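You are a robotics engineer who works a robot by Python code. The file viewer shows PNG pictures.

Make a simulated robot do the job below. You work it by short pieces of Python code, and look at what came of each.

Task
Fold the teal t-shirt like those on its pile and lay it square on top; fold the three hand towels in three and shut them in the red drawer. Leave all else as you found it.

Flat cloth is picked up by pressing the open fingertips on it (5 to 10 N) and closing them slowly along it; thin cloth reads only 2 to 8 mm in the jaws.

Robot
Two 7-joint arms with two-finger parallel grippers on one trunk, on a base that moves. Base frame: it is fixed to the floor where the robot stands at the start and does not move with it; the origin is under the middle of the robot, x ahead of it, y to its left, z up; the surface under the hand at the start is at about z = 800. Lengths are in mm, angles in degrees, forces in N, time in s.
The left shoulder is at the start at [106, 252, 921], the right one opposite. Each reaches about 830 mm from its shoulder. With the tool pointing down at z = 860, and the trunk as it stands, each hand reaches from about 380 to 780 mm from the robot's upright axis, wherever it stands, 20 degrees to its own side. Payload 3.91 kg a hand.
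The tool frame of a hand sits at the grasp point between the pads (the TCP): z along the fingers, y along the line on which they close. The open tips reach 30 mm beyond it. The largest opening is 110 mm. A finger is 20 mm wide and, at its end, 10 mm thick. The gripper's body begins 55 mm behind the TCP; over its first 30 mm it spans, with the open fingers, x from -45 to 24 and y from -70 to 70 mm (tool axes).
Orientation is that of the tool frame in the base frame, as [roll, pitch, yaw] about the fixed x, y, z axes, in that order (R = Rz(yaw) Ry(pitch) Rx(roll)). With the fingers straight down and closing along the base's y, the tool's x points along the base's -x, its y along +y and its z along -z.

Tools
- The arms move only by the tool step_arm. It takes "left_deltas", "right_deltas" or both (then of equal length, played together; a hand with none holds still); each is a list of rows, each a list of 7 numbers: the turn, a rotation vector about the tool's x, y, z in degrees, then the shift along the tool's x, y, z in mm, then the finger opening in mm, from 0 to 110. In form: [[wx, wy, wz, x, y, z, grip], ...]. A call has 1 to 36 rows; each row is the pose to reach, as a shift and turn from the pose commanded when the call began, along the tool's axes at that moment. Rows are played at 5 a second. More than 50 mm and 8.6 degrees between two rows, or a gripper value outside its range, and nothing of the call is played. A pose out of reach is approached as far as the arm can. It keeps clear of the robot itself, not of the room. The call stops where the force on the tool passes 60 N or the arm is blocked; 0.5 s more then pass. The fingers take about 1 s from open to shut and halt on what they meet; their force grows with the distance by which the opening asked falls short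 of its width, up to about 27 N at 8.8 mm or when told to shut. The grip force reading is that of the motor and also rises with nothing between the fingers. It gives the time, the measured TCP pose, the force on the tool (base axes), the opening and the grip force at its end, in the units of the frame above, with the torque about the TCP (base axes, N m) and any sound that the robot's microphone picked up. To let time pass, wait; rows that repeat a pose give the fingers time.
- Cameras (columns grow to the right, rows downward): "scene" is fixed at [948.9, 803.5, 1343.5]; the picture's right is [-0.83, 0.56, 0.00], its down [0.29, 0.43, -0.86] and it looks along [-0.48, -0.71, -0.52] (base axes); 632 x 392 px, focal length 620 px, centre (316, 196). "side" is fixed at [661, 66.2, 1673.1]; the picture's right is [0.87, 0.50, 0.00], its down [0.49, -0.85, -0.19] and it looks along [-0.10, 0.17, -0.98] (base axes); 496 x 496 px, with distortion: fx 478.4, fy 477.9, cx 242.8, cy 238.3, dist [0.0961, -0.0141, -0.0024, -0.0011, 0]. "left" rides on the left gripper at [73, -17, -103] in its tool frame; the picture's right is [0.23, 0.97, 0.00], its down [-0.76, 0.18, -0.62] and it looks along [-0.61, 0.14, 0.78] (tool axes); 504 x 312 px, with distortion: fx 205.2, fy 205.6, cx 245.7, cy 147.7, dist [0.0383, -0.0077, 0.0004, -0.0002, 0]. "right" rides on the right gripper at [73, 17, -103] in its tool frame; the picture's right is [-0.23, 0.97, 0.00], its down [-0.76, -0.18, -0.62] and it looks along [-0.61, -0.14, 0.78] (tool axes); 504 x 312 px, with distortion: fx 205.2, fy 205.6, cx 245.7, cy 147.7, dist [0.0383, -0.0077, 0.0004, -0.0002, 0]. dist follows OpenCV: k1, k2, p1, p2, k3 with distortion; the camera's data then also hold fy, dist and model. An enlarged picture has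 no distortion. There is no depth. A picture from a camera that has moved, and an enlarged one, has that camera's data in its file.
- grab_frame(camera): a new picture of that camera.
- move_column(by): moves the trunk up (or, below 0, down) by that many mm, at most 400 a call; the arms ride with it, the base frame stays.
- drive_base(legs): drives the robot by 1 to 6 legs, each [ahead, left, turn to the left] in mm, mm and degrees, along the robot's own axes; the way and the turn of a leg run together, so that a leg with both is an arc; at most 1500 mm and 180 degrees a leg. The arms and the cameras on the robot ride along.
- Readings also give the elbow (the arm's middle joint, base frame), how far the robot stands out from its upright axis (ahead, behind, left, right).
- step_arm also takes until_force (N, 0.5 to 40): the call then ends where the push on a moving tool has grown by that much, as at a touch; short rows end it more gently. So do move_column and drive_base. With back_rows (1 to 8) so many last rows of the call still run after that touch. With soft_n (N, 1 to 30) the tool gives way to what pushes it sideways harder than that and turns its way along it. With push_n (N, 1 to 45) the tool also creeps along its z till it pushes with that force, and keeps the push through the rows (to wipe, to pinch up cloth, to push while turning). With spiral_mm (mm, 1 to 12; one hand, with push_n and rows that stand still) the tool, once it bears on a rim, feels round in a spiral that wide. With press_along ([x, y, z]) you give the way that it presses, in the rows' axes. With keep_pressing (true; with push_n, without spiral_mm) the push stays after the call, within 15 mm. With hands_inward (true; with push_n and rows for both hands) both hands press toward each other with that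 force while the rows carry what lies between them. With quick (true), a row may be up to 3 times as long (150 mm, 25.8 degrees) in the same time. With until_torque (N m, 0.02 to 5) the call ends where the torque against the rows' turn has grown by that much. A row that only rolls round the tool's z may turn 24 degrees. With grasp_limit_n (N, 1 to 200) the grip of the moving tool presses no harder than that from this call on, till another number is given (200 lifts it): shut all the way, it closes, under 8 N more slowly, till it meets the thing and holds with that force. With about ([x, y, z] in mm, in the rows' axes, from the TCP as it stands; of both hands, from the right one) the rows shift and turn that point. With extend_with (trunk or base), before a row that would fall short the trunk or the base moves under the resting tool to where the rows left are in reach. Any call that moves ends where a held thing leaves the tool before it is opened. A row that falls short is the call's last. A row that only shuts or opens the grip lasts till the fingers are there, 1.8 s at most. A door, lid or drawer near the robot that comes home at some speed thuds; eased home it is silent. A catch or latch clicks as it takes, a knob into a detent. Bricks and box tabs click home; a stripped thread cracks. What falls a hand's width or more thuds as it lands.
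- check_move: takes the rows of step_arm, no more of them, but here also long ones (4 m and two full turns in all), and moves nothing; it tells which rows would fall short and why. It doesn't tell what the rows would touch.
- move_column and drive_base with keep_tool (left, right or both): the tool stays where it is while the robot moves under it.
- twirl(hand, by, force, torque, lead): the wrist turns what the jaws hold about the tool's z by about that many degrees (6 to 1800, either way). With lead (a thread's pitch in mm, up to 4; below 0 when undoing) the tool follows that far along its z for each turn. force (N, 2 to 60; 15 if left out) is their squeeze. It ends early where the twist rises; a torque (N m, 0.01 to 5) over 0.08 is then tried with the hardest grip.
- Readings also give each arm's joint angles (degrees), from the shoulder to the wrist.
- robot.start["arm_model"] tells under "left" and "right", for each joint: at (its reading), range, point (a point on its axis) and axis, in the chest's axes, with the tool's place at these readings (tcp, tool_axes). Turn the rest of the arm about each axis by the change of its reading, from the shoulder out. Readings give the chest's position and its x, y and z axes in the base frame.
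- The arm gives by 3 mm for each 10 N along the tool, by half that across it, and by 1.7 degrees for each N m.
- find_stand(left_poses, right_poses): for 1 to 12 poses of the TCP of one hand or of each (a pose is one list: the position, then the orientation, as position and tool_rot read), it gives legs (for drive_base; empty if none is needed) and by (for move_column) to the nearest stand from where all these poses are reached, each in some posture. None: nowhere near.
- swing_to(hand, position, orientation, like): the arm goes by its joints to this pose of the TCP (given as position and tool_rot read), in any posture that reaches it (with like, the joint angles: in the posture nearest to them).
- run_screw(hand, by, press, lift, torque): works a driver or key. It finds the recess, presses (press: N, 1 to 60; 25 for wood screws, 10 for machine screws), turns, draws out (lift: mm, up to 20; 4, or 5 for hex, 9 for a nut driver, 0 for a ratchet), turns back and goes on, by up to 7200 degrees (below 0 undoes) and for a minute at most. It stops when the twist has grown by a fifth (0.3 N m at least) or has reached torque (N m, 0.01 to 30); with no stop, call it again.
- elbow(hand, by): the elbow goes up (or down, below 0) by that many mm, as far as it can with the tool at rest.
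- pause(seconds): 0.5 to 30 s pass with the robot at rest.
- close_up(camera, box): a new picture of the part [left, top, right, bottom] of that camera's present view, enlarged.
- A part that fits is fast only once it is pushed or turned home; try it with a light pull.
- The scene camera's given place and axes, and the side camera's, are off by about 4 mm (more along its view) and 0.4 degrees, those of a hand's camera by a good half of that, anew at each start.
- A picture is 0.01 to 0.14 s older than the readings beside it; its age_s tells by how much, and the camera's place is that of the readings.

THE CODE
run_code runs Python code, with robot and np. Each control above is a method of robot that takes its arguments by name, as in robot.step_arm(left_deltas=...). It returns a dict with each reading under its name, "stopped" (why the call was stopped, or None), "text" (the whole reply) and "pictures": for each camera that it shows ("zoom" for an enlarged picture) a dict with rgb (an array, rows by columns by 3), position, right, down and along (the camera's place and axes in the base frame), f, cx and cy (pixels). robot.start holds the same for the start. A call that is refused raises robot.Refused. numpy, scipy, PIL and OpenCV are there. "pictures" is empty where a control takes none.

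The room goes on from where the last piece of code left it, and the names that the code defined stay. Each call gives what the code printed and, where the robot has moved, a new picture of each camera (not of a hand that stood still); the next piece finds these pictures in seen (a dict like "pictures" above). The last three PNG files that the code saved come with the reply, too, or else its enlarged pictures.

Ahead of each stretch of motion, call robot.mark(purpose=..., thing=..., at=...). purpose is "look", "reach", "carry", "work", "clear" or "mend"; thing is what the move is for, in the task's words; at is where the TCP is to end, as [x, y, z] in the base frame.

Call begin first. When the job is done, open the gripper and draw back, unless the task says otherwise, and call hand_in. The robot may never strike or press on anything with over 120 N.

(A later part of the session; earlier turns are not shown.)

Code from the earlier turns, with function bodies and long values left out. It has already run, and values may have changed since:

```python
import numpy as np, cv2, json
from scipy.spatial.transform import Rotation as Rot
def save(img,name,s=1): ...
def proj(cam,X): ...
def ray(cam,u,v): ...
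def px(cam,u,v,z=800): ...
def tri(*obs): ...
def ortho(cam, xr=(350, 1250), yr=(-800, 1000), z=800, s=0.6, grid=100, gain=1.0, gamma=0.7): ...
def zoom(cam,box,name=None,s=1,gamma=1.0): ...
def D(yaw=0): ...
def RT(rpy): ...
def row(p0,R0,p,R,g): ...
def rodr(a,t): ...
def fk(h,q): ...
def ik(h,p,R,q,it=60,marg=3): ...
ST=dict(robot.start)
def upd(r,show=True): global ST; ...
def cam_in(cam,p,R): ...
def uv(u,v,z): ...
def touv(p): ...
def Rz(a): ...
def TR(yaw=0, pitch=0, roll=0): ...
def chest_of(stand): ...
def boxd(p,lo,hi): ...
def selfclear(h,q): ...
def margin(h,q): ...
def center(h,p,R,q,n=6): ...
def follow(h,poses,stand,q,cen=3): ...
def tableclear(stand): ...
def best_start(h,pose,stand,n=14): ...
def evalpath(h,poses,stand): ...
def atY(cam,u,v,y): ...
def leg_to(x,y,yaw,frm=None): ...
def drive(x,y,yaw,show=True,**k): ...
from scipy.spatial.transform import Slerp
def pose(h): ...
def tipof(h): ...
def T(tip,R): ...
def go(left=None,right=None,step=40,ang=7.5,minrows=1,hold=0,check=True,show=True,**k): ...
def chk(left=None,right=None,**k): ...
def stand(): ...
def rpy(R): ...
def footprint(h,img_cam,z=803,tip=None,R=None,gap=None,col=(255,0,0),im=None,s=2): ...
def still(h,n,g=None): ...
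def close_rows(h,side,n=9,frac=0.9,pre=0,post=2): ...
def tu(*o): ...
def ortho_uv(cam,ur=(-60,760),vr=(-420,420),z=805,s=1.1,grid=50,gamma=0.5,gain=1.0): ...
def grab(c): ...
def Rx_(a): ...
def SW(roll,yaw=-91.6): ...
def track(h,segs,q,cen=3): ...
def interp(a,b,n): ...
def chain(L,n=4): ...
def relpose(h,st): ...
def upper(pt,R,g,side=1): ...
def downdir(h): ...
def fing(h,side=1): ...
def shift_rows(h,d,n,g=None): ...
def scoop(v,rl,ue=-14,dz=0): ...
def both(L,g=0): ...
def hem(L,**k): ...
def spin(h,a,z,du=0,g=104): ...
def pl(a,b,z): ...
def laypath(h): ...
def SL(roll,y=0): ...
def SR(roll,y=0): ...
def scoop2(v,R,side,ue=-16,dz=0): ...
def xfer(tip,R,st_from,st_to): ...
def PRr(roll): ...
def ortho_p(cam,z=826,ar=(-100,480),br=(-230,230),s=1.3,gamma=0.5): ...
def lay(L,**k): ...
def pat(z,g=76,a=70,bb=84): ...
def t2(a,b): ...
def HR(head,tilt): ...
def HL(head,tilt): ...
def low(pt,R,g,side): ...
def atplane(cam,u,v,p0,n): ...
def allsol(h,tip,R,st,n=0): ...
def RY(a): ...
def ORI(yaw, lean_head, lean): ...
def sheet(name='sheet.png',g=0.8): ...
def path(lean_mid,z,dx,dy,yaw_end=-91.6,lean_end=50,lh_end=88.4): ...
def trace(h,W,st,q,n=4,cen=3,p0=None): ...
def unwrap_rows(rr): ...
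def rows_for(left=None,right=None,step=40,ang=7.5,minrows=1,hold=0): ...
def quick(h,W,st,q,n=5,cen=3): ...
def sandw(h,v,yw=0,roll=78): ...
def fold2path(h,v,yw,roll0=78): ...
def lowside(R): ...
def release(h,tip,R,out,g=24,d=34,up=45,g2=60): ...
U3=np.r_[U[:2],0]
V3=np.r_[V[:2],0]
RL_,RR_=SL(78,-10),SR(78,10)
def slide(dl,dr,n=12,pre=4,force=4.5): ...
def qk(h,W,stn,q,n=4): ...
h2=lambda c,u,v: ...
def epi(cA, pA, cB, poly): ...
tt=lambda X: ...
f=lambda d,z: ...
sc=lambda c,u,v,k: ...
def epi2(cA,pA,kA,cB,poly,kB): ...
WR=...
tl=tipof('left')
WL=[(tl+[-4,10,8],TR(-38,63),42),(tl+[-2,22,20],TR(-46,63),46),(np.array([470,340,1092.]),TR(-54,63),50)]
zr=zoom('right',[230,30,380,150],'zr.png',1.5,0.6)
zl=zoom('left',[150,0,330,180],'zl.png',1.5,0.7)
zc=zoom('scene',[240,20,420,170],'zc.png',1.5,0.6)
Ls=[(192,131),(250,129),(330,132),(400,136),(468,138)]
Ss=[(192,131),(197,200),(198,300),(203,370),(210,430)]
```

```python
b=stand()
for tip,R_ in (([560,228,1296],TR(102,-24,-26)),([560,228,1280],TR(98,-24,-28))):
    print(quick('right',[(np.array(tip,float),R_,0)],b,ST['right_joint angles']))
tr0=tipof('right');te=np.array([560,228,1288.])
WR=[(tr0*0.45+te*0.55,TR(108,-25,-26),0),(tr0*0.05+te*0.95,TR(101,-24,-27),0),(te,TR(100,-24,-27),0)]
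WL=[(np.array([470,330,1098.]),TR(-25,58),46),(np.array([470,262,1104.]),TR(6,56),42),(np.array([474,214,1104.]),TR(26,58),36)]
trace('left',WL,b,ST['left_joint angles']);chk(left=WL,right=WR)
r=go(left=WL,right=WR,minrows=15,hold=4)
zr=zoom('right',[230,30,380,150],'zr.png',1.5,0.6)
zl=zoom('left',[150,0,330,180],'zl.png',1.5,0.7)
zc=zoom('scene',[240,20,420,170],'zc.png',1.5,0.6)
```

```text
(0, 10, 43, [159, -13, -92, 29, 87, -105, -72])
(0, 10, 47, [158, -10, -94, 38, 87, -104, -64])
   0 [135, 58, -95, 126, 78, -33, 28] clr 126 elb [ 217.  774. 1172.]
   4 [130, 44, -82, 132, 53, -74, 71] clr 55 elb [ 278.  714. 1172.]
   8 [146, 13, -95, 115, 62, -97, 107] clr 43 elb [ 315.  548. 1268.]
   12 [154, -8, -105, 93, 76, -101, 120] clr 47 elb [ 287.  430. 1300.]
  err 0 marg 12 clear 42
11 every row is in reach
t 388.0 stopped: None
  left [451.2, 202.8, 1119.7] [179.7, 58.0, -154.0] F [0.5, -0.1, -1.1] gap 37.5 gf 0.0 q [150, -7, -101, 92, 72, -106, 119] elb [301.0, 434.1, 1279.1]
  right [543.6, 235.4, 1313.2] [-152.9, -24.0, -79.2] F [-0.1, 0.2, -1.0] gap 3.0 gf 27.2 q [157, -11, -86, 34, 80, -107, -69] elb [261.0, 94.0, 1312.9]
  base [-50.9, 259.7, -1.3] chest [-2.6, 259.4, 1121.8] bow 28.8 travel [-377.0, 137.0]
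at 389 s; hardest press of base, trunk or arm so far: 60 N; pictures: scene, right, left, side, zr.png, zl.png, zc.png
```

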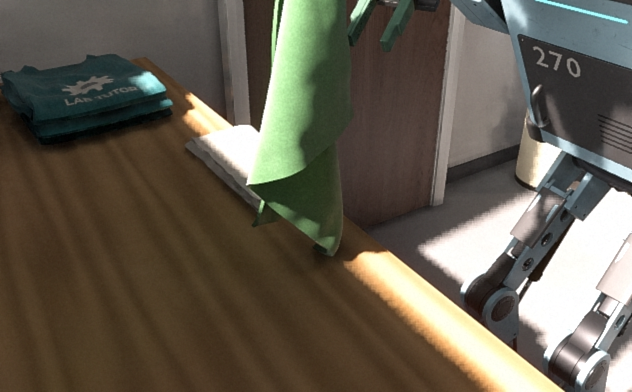

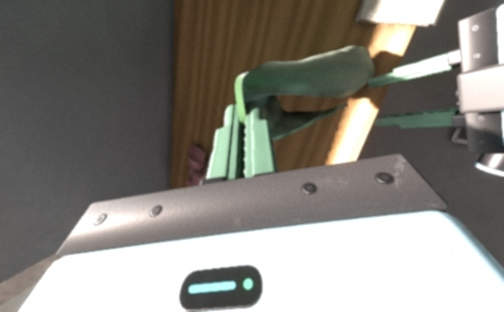

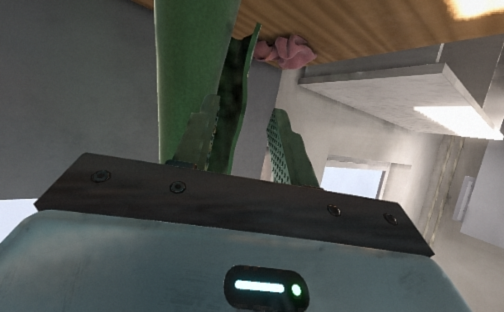

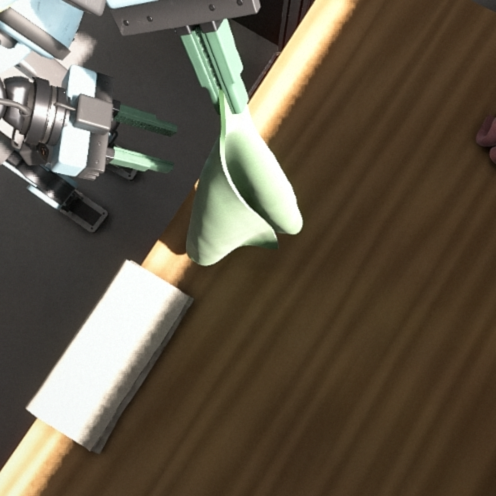

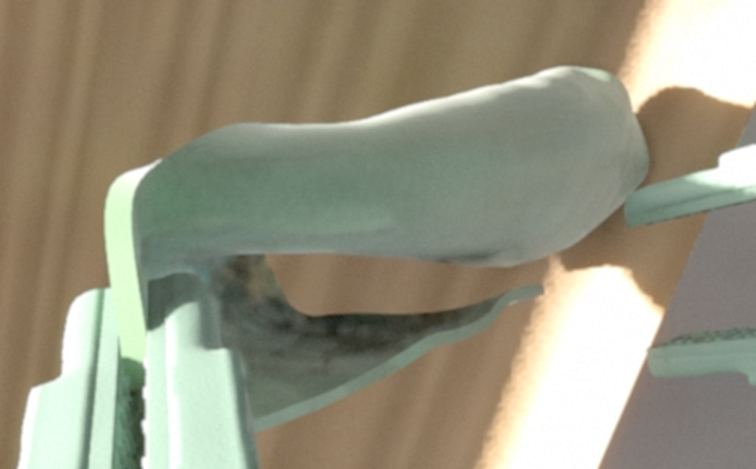

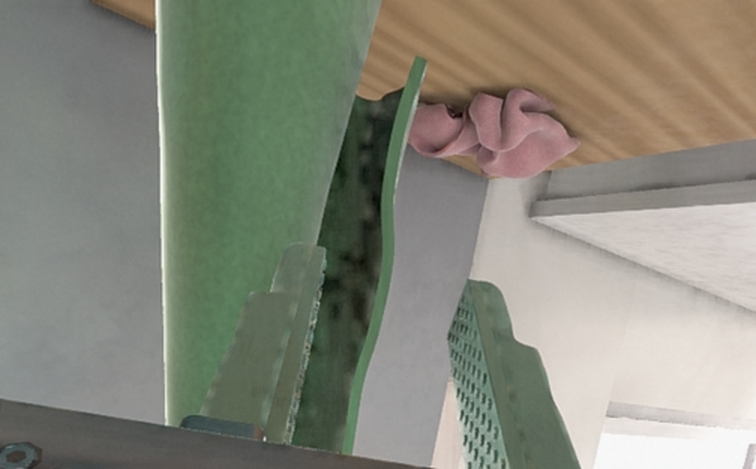

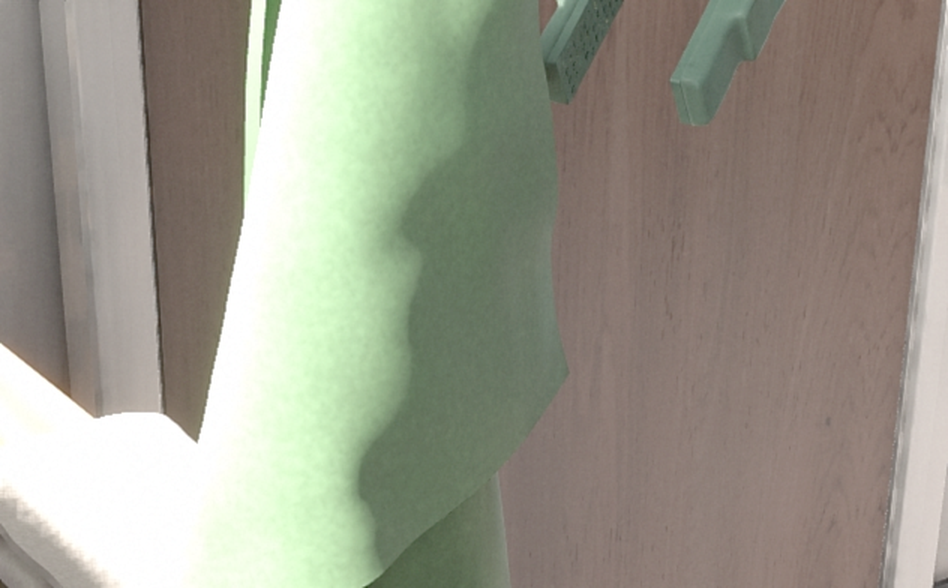

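```python
C2,e=tri(sc(zr,543,290,1.5),sc(zl,421,58,1.5),sc(zc,569,373,1.5));print(C2,e,tri(sc(zl,421,58,1.5),sc(zc,569,373,1.5)))
Ss=[(421,58),(403,115),(390,180),(387,260),(372,330),(356,390),(348,450)]
p,R=pose('left')
for q in [(510,297),(480,322),(430,343),(380,372)]: X,e=epi2(zr,q,1.5,zl,Ss,1.5);print('short',X,e,tt(X))
Lr=[(543,290),(500,295),(450,312),(380,314),(300,314)]
for q in [(545,412),(500,470),(440,525)]: X,e=epi2(zc,q,1.5,zr,Lr,1.5);print('long',X,e,tt(X))
Br=[(400,256),(450,262),(500,267),(550,255),(600,228)]
for q in [(372,30),(357,95),(335,170),(322,230)]: X,e=epi2(zl,q,1.5,zr,Br,1.5);print('bulk',X,e,tt(X))
print(tt(C2))
```

```text
[ 508.5  234.1 1025.1] [2.9, 4.2, 4.4] (array([ 503.1,  229.6, 1025. ]), [2.9, 2.9])
short [ 518.4  235.  1076.5] 0.0 [-2.9 -1.  86.1]
short [ 518.5  235.1 1148. ] 0.0 [-63.6  -0.7  48.3]
short [ 529.1  242.2 1162.4] 0.0 [-82.5   1.   51.4]
short [ 541.5  252.  1167.6] 1.9 [-95.1   4.3  61.8]
long [ 515.5  238.1 1016.3] 0.1 [ 48.9   2.9 116.9]
long [ 544.   253.3 1009.7] 0.1 [ 37.4   3.9 147.8]
long [ 574.4  263.7 1003.8] 0.2 [ 25.5  -0.2 178. ]
bulk [559.9 235.2 995.7] 0.1 [ 45.9 -19.4 160.5]
bulk [ 557.5  232.6 1023. ] 0.1 [ 24.5 -20.6 143.2]
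bulk [ 560.5  230.1 1053.4] 0.1 [ -2.2 -24.  128.5]
bulk [ 557.5  227.6 1078.9] 0.1 [-21.8 -24.9 111.7]
[ 45.7   2.5 105.5]
at 389 s; hardest press of base, trunk or arm so far: 60 N; pictures: none, as the robot has not moved
```

```python
g=np.array([534,245,1044.]);Rg=TR(27,65);d=Rg.apply([0,0,1]);yy=Rg.apply([0,1,0])
W=[(g-d*50+yy*6+[0,0,4],TR(27,62),28),(g-d*24+yy*6,Rg,27),(g+yy*6,Rg,27),(g+yy*1,Rg,0)]
print(quick('left',W,stand(),ST['left_joint angles']))
robot.mark(purpose='reach',thing='green hand towel (second corner)',at=[float(x) for x in T(g,Rg)])
r=go(left=W,step=14,hold=4)
zl=zoom('left',[170,40,320,180],'zl.png',1.3,0.7)
zr=zoom('right',[230,30,380,150],'zr.png',1.3,0.6)
```

```text
(0, 13, 47, [145, -6, -113, 92, 61, -100, 123])
t 391.4 stopped: None
  left [508.9, 233.7, 1056.4] [179.8, 64.9, -153.4] F [0.1, 0.6, -0.5] gap 3.0 gf 26.6 q [144, -6, -112, 92, 61, -101, 122] elb [321.0, 443.0, 1246.0]
  right [543.6, 235.3, 1313.2] [-152.9, -24.0, -79.2] F [0.0, 0.4, -0.9] gap 3.0 gf 27.4 q [157, -11, -86, 35, 80, -106, -69] elb [261.0, 92.9, 1314.0]
  base [-50.9, 259.7, -1.3] chest [-2.8, 259.5, 1122.4] bow 28.8 travel [-377.0, 137.0]
at 391 s; hardest press of base, trunk or arm so far: 60 N; pictures: scene, left, side, zl.png, zr.png
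```

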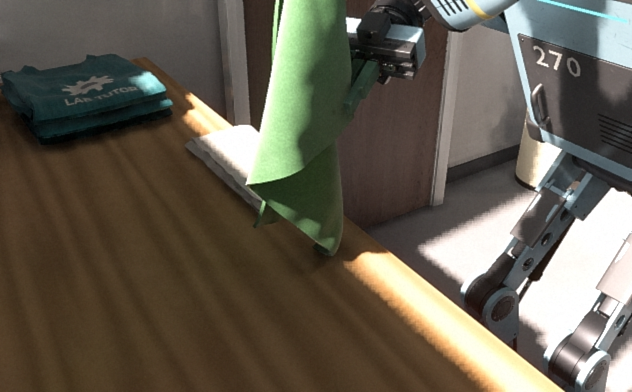

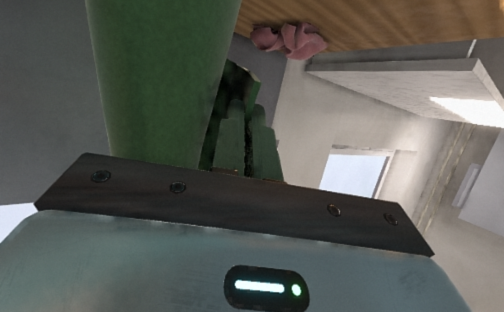

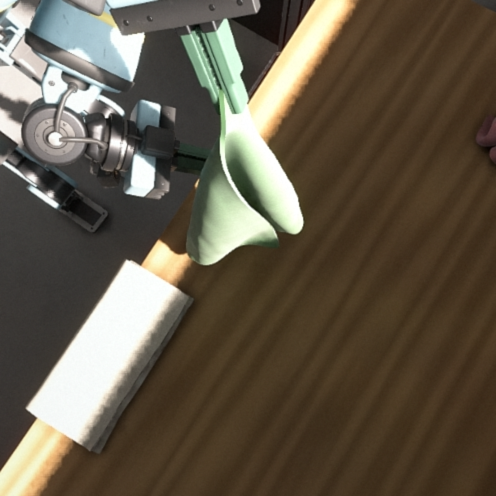

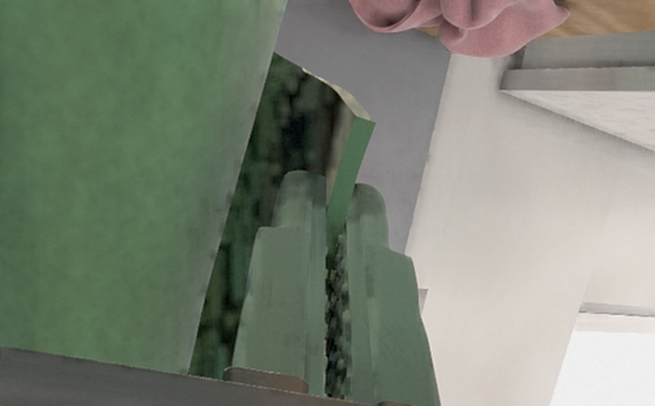

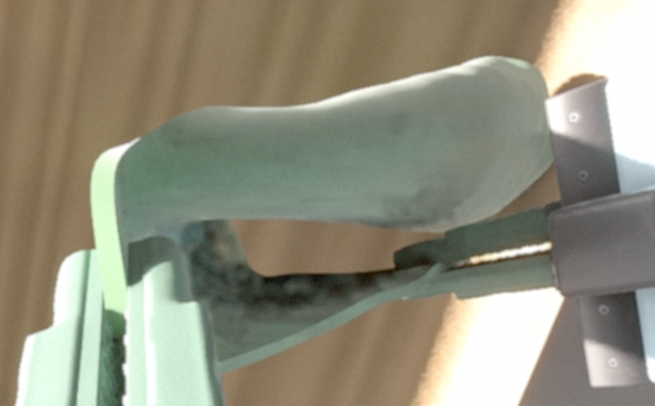

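```python
vl,vr=370,124
WL=[(np.array([500,310,1100.]),TR(-18,45),0),(np.array([448,365,1175.]),TR(-62,22,6),0),(uv(-44,vl,1232),TR(-91.6,4,12),0)]
WR=[(np.array([530,190,1280.]),TR(95,-2,-24),0),(np.array([462,152,1255.]),TR(90,22,-16),0),(uv(-44,vr,1240),TR(88.4,40,-8),0)]
print(quick('left',WL,stand(),ST['left_joint angles']),quick('right',WR,stand(),ST['right_joint angles']))
robot.mark(purpose='work',thing='green hand towel (spread it)',at=[float(x) for x in T(WL[-1][0],WL[-1][1])])
r=go(left=WL,right=WR,hold=3)
print(tipof('left'),tipof('right'),np.linalg.norm(tipof('left')-tipof('right')))
```

```text
(0, 11, 66, [159, 32, -86, 91, 117, -104, -24]) (0, 10, 47, [136, 42, -60, 98, 120, -87, -17])
t 395.8 stopped: None
  left [404.7, 389.0, 1260.8] [167.7, 4.2, 88.6] F [0.4, -0.1, -1.0] gap 3.0 gf 26.6 q [158, 32, -84, 92, 116, -106, -23] elb [254.0, 654.9, 1305.0]
  right [399.0, 121.5, 1263.0] [-172.1, 40.0, -92.1] F [0.0, 0.6, -0.5] gap 3.0 gf 26.2 q [135, 41, -58, 98, 118, -89, -16] elb [254.9, -200.0, 1203.0]
  base [-50.9, 259.7, -1.3] chest [-2.8, 259.4, 1122.5] bow 28.8 travel [-377.0, 137.0]
[ 411.   386.7 1231.6] [ 403.8  140.4 1240.2] 246.55524735847743
at 396 s; hardest press of base, trunk or arm so far: 60 N; pictures: scene, right, left, side
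```

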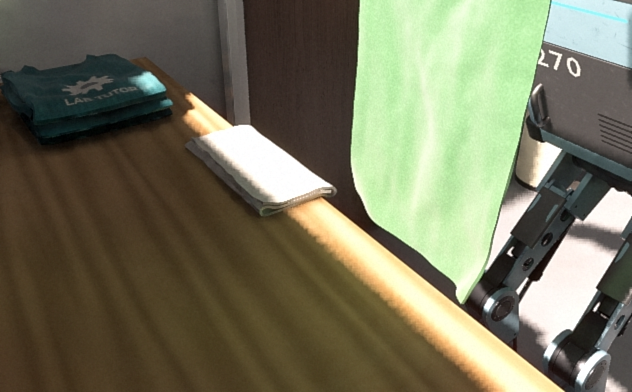

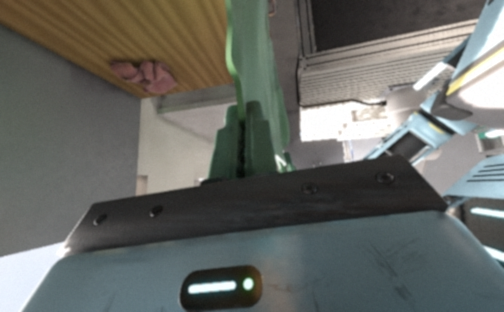

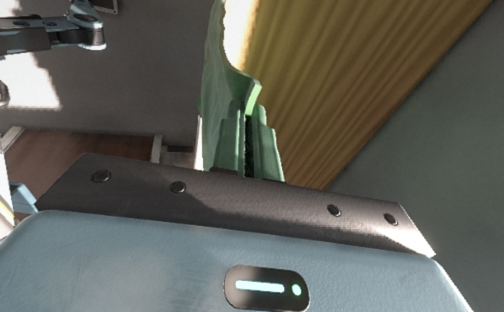

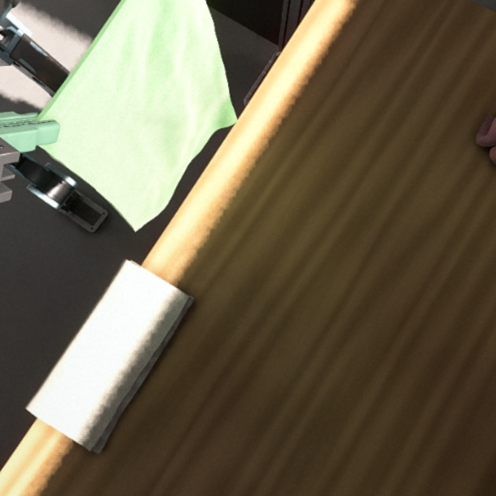

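```python
S=seen['side'];Cc=seen['scene']
a=tri((S,236,122),(Cc,462,304));b_=tri((S,135,231),(Cc,353,182));print(a,touv(a[0]),b_,touv(b_[0]))
p,R=pose('left');n=R.apply([0,1,0])
zl=zoom('left',[170,40,320,180],'zl.png',1.3,0.7)
zs=zoom('side',[0,70,110,180],'zs.png',1.3,2)
zc=zoom('scene',[330,120,530,320],'zc.png',1.3,1.3)
```

```text
(array([450.5, 403.8, 810.2]), [0.8, 0.8]) [ -5.3 388.3] (array([411.1, 122.4, 845.8]), [2.1, 2.1]) [-36.9 105.9]
at 398 s; hardest press of base, trunk or arm so far: 60 N; pictures: zl.png, zs.png, zc.png
```

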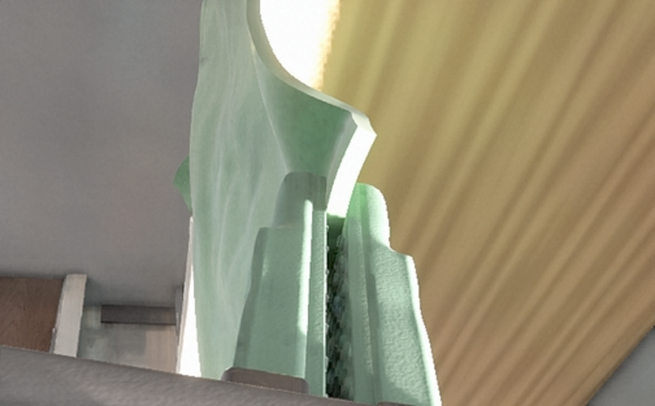

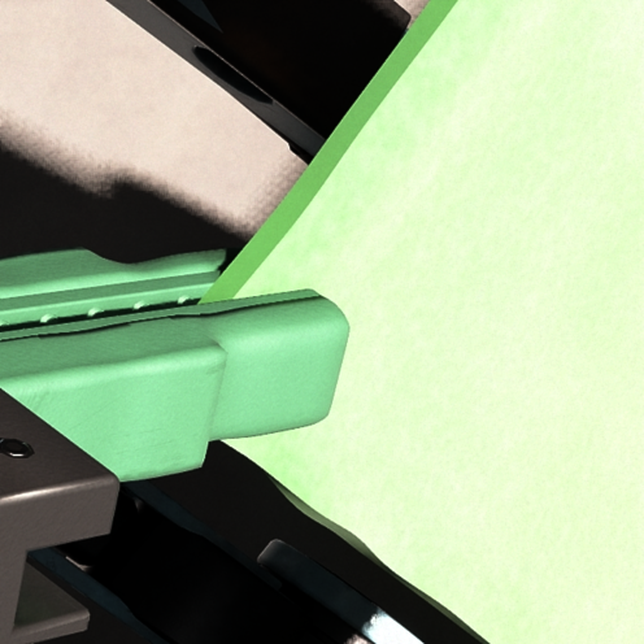

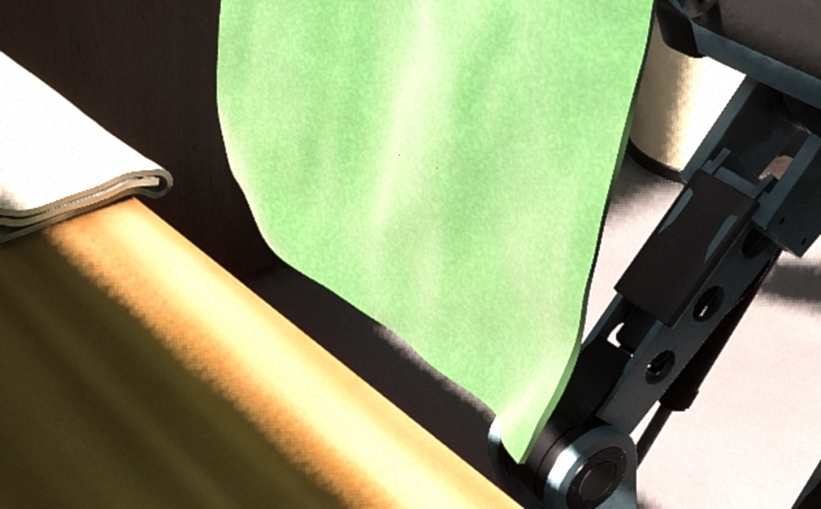

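```python
p,R=pose('left');n=R.apply([0,1,0])
for q in [(337,215),(350,180),(375,135)]: X=atplane(zl,q[0]/1.3,q[1]/1.3,p,n);print('L',X,tt(X))
p,R=pose('right');n=R.apply([0,1,0])
for q in [(210,300),(320,160),(440,0),(220,440),(330,520),(480,640)]: X=atplane(zs,q[0]/1.3,q[1]/1.3,p,n);print('R',X,tt(X))
```

```text
L [ 407.  400. 1250.] [11.8 -0.1 10.2]
L [ 406.  411. 1254.] [22.5 -0.4  5.2]
L [ 404.  427. 1266.] [37.5  0.1 -8.1]
R [ 402.  137. 1255.] [-6.8 -0.2 16.3]
R [ 405.  165. 1258.] [-30.3   0.   32.2]
R [ 409.  196. 1262.] [-56.7  -0.5  49.4]
R [ 402.  122. 1231.] [20.1  0.5 25.1]
R [ 407.  124. 1195.] [41.6 -0.4 54.5]
R [ 413.  125. 1133.] [ 80.5   0.3 103.1]
at 398 s; hardest press of base, trunk or arm so far: 60 N; pictures: none, as the robot has not moved
```

```python
RRg=TR(88.4,40,0)
robot.mark(purpose='work',thing='green hand towel (lay it out)',at=[float(x) for x in T(uv(320,vl,950),SL(0))])
r=go(left=[(uv(-68,vl,1205),SL(8),0),(uv(-66,vl,1160),SL(2),0),(uv(-38,vl,1100),SL(0),0)],right=[(uv(-68,vr,1209),TR(88.4,40,-6),0),(uv(-66,vr,1164),RRg,0),(uv(-38,vr,1104),RRg,0)],show=False)
b=stand();r=drive(b[0]+160,b[1]-4.5,-1.6,show=False)
print(stand(),touv(tipof('left')),touv(tipof('right')))
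r=go(left=[(uv(230,vl,1030),SL(0),0),(uv(318,vl,950),SL(0),0)],right=[(uv(232,vr,1034),RRg,0),(uv(320,vr,956),RRg,0)],step=25)
```

```text
(107.8, 252.3, -1.9) [122.4 365.9] [122.9 120.3]
t 405.2 stopped: None
  left [773.1, 376.3, 978.9] [-180.0, 0.0, 88.3] F [0.0, 0.1, -0.8] gap 3.0 gf 27.0 q [127, 13, -97, 50, 99, -91, -54] elb [513.1, 541.1, 1157.0]
  right [768.1, 111.3, 978.7] [179.9, 39.9, -91.6] F [-0.4, 0.3, -0.4] gap 3.0 gf 26.7 q [110, 23, -68, 53, 108, -82, -63] elb [478.0, -113.9, 1078.9]
  base [107.9, 252.3, -1.9] chest [157.3, 253.5, 1123.5] bow 28.7 travel [-378.0, 136.0]
at 405 s; hardest press of base, trunk or arm so far: 60 N; pictures: scene, right, left, side
```

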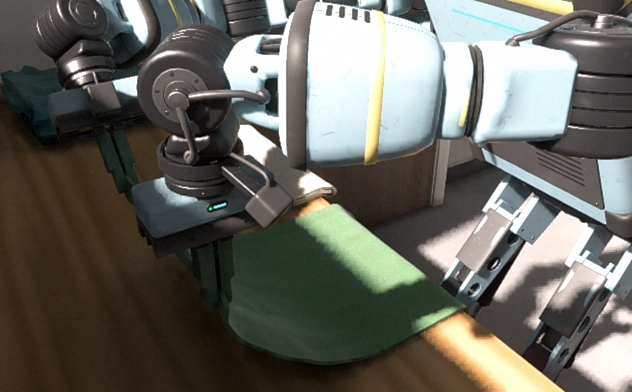

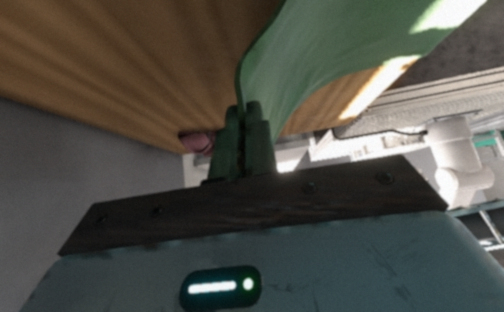

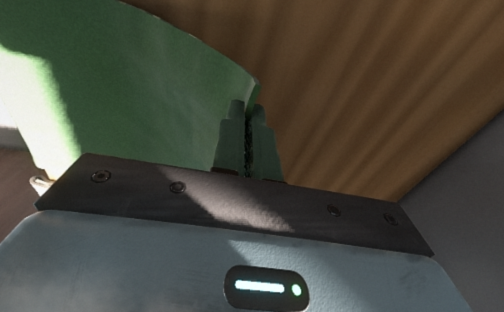

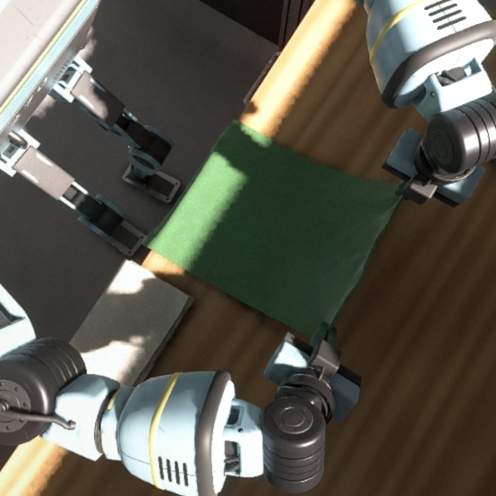

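```python
zs=zoom('side',[120,90,420,390])
im=ortho_uv(zs,ur=(-60,340),vr=(40,460),z=803,s=2.2,grid=20,gamma=0.6);save(im,'o.png')
zc=zoom('scene',[200,200,500,386],'zc.png',1.5,0.5)
```

```text
at 406 s; hardest press of base, trunk or arm so far: 60 N; pictures: o.png, zc.png
```

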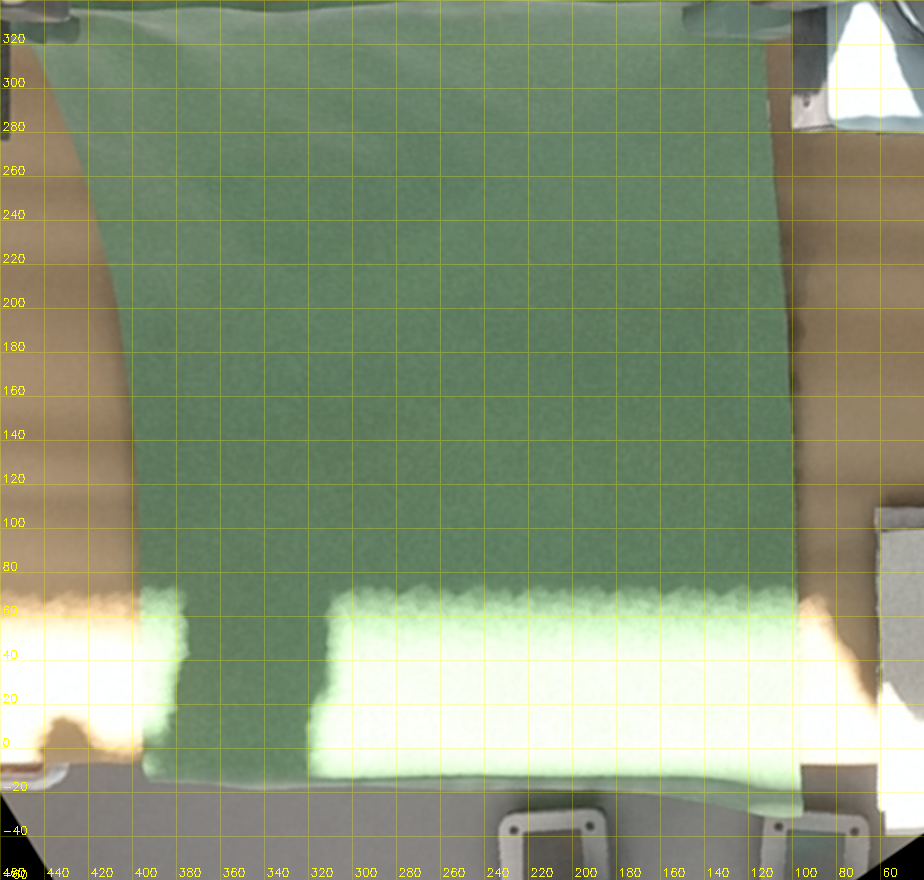

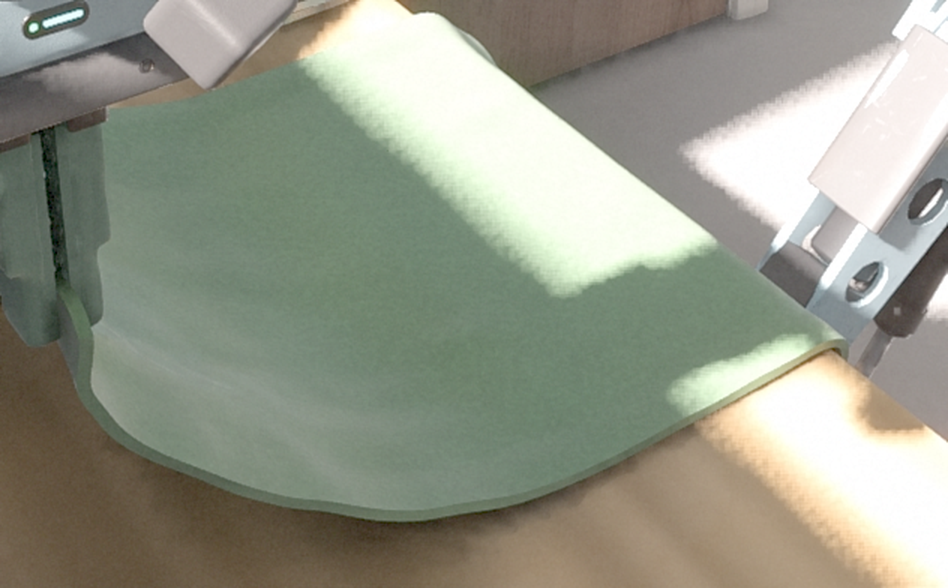

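```python
def arclen(c,pts,k,v0,v1):
    P=np.array([atplane(c,a/k,b/k,uv(0,v,800),V3) for (a,b),v in zip(pts,np.linspace(v0,v1,len(pts)))])
    s=np.r_[0,np.cumsum(np.linalg.norm(np.diff(P,axis=0),axis=1))]
    for X,ss in zip(P,s): print(np.round(touv(X)),round(X[2]),round(ss))
arclen(zc,[(88,335),(84,390),(115,438),(200,475),(300,505),(410,517),(520,497),(620,455),(720,405),(830,345),(846,348)],1.5,402,395)
ue=-40;uf=260
path1=[(326,950,0,0),(292,945,4,0.05),(uf+4,924,14,0.2),(uf-30,900,29,0.47),(uf-65,866,41,0.75),(uf-100,836,47,0.95),(uf-119,818,48,1.0)]
RE=HR(45,48);slr=Slerp([0,1],Rot.concatenate([RRg,RE]))
dv=[0,-1,-2,-3,-4,-5,-5]
WL=[(uv(u,vl+dv[i],z),SL(ro),0) for i,(u,z,ro,s) in enumerate(path1)]
WR=[(uv(u+[2,2,0,-2,-3,-4,-4][i],vr+dv[i],z+[6,6,6,5,4,3,3][i]),slr(s),0) for i,(u,z,ro,s) in enumerate(path1)]
print(quick('left',WL,stand(),ST['left_joint angles'],2),quick('right',WR,stand(),ST['right_joint angles'],2));chk(left=WL,right=WR,step=18)
```

```text
[320. 402.] 971 0
[322. 402.] 951 20
[314. 400.] 927 45
[286. 400.] 897 86
[250. 400.] 863 136
[206. 398.] 832 190
[157. 398.] 813 242
[109. 397.] 808 291
[ 58. 396.] 808 342
[ -0. 396.] 810 400
[-11. 395.] 802 413
(0, 12, 145, [100, 40, -103, 132, 15, -89, 10]) (0, 17, 166, [79, 54, -74, 127, 38, -47, -58])
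15 every row is in reach
at 406 s; hardest press of base, trunk or arm so far: 60 N; pictures: scene, side
```

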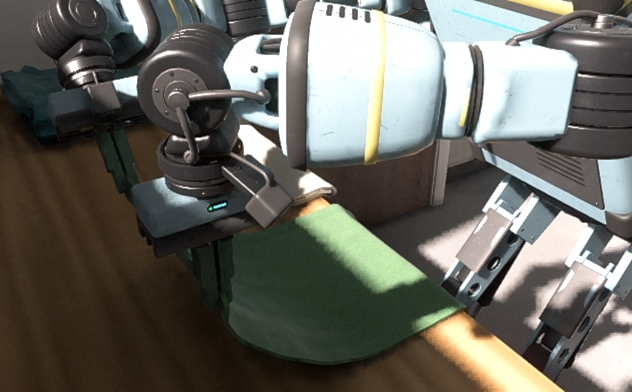

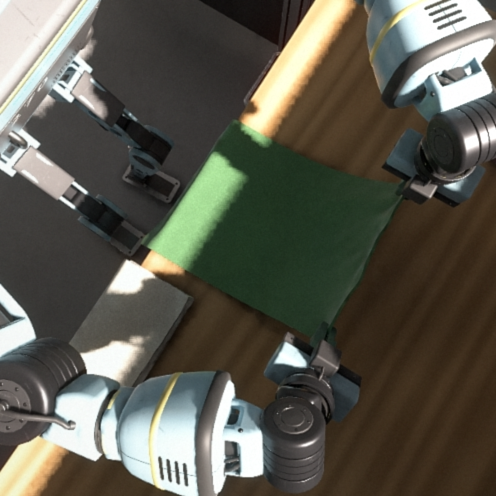

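```python
path1[0]=(332,950,0,0)
RE=HR(45,45);slr=Slerp([0,1],Rot.concatenate([RRg,RE]))
WL=[(uv(u,vl+dv[i],z),SL(ro),0) for i,(u,z,ro,s) in enumerate(path1)]
WR=[(uv(u+[1,1,0,-2,-3,-4,-4][i],vr+dv[i],z+[6,6,6,5,4,4,4][i]),slr(s),0) for i,(u,z,ro,s) in enumerate(path1)]
robot.mark(purpose='work',thing='green hand towel (first fold)',at=[float(x) for x in T(WL[-1][0],WL[-1][1])])
r=go(left=WL,right=WR,step=17)
zs=zoom('side',[120,90,420,390])
im=ortho_uv(zs,ur=(-60,320),vr=(40,460),z=808,s=2.2,grid=20,gamma=0.6);save(im,'o.png')
```

```text
t 410.1 stopped: None
  left [573.7, 377.0, 839.5] [132.0, 0.1, 88.3] F [0.5, 0.1, -0.9] gap 3.0 gf 26.8 q [117, 34, -120, 132, 20, -85, 24] elb [477.9, 661.3, 1088.0]
  right [569.9, 116.3, 843.0] [-134.9, 0.3, -45.3] F [0.0, 0.6, -0.5] gap 3.0 gf 26.9 q [87, 54, -81, 128, 41, -48, -54] elb [346.0, -258.1, 1003.1]
  base [108.0, 252.2, -1.9] chest [157.5, 253.5, 1123.0] bow 28.8 travel [-378.0, 136.0]
at 410 s; hardest press of base, trunk or arm so far: 60 N; pictures: scene, right, left, side, o.png
```

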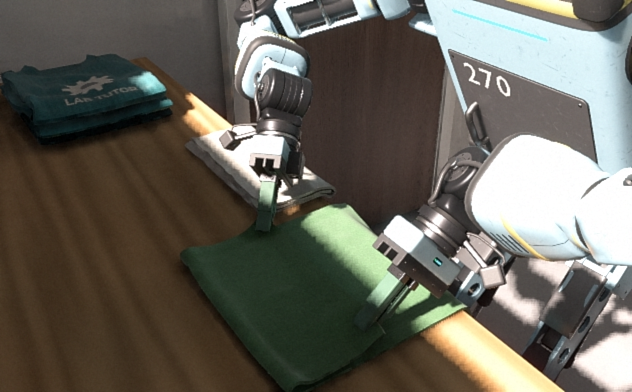

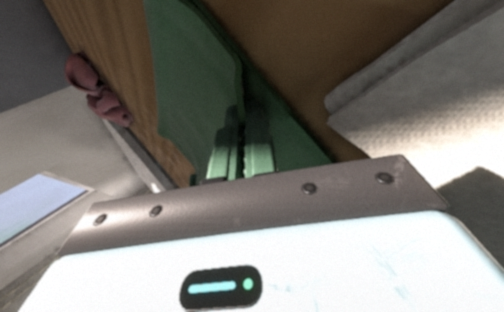

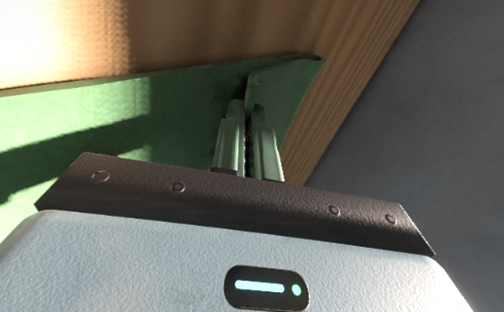

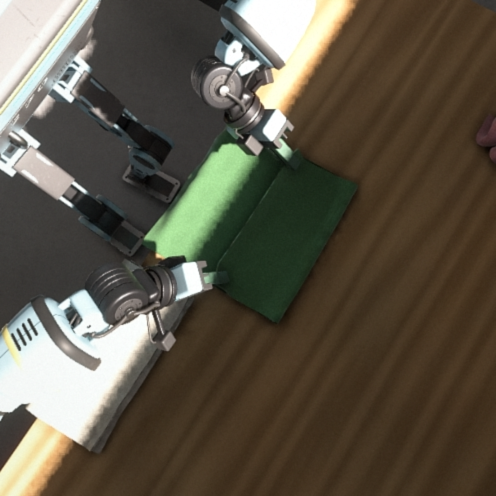

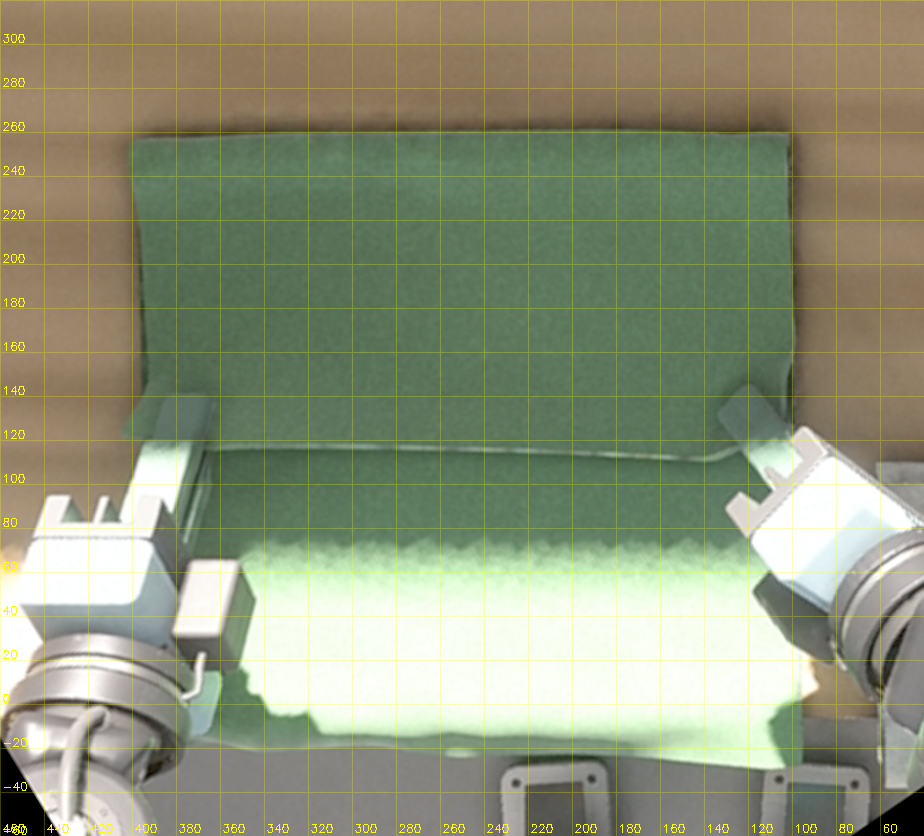

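```python
tl=tipof('left')+2*U3;tr_=tipof('right')+5*U3
dR=-np.array([np.cos(np.radians(45)),np.sin(np.radians(45)),0])
A=release('left',tl,SL(48),-U3);B=release('right',tr_,RE,dR,d=28,up=50)
robot.mark(purpose='clear',thing='green hand towel',at=[float(x) for x in T(B[-1][0],B[-1][1])])
go(left=A[:2],right=B[:2],minrows=4,show=False)
tl=tipof('left')
r=go(left=[(tl-16*U3+[0,0,1],SL(47),24),(tl-24*U3+[0,0,6],SL(45),28)],right=B[2:],step=16,show=False)
vL,vR=362,131
robot.mark(purpose='reach',thing='green hand towel (free end)',at=[float(x) for x in T(uv(-42,vL,800),SL(78))])
r=drive(-72,268,-1.6,show=False)
print(stand(),touv(tipof('left')),tipof('left')[2],touv(tipof('right')),tipof('right')[2])
sl=Slerp([0,1],Rot.concatenate([pose('right')[1],RR_]))
WL=[(upper(uv(-50,vL+8,792),SL(64,-5),60,-1),SL(64,-5),60),low(uv(-42,vL+4,748),RL_,90,-1)]
WR=[(uv(-62,vR-8,835),sl(0.5),75),low(uv(-48,vR-4,750),RR_,90,1)]
chk(left=WL,right=WR)
```

```text
(-75.0, 268.7, -1.7) [-59.4 379.2] 834.4 [-63.4 111.3] 880.9
7 every row is in reach
at 414 s; hardest press of base, trunk or arm so far: 60 N; pictures: scene, right, left, side
```

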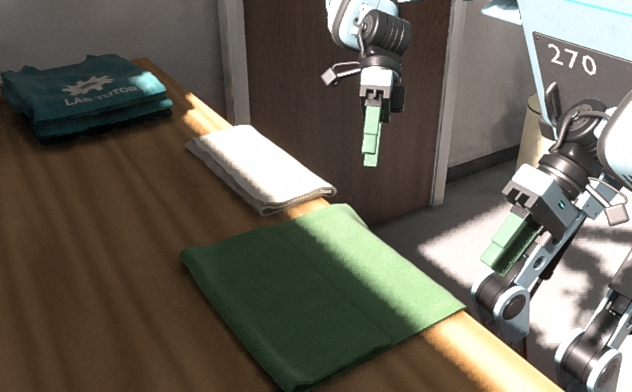

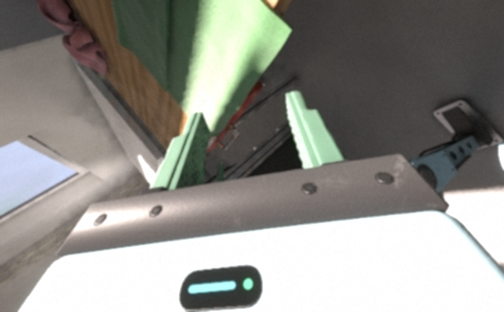

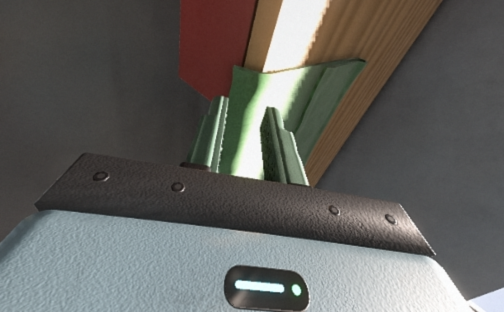

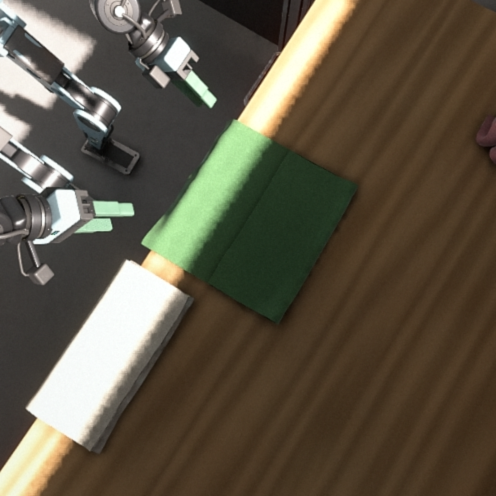

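```python
WL=[(upper(uv(-52,vL,792),SL(64,-5),60,-1),SL(64,-5),60),low(uv(-44,vL-14,748),RL_,90,-1)]
r=go(left=WL,right=WR,ang=7.5,show=False)
zl=zoom('left',[130,0,350,190],'zl.png',1.6,0.6)
zr=zoom('right',[150,0,370,190],'zr.png',1.6,0.6)
```

```text
at 416 s; hardest press of base, trunk or arm so far: 60 N; pictures: scene, right, left, side, zl.png, zr.png
```

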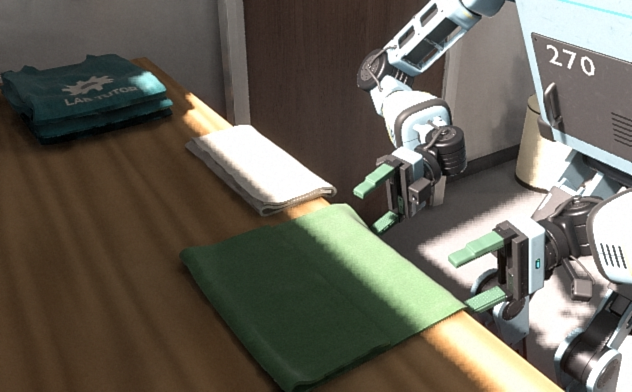

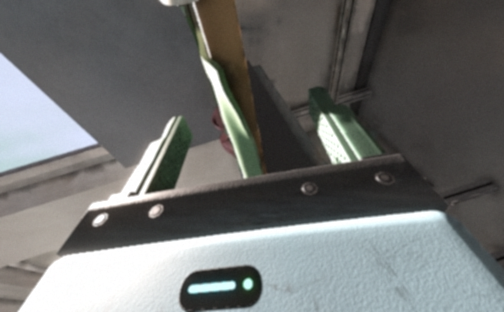

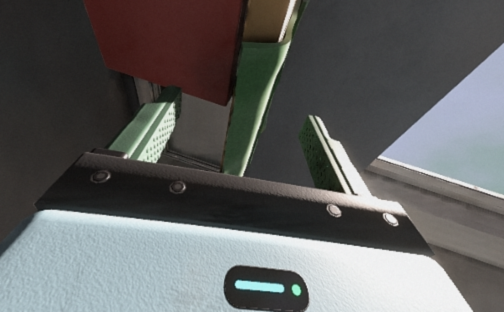

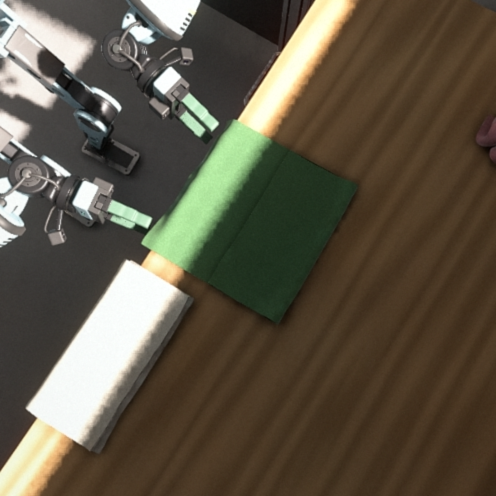

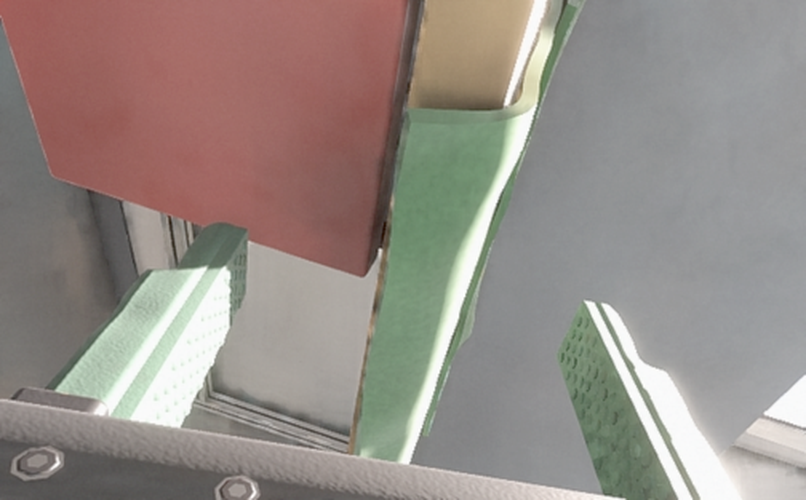

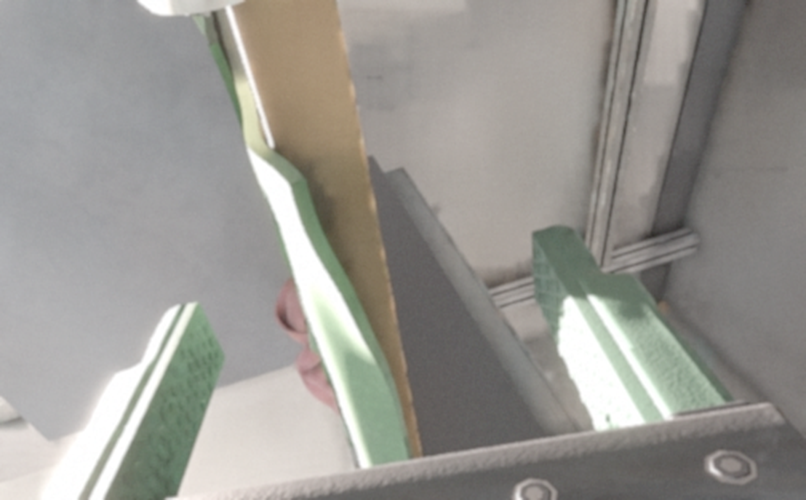

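```python
zs=zoom('side',[130,110,280,260],'zs.png',2,0.7)
```

```text
at 416 s; hardest press of base, trunk or arm so far: 60 N; pictures: zs.png
```

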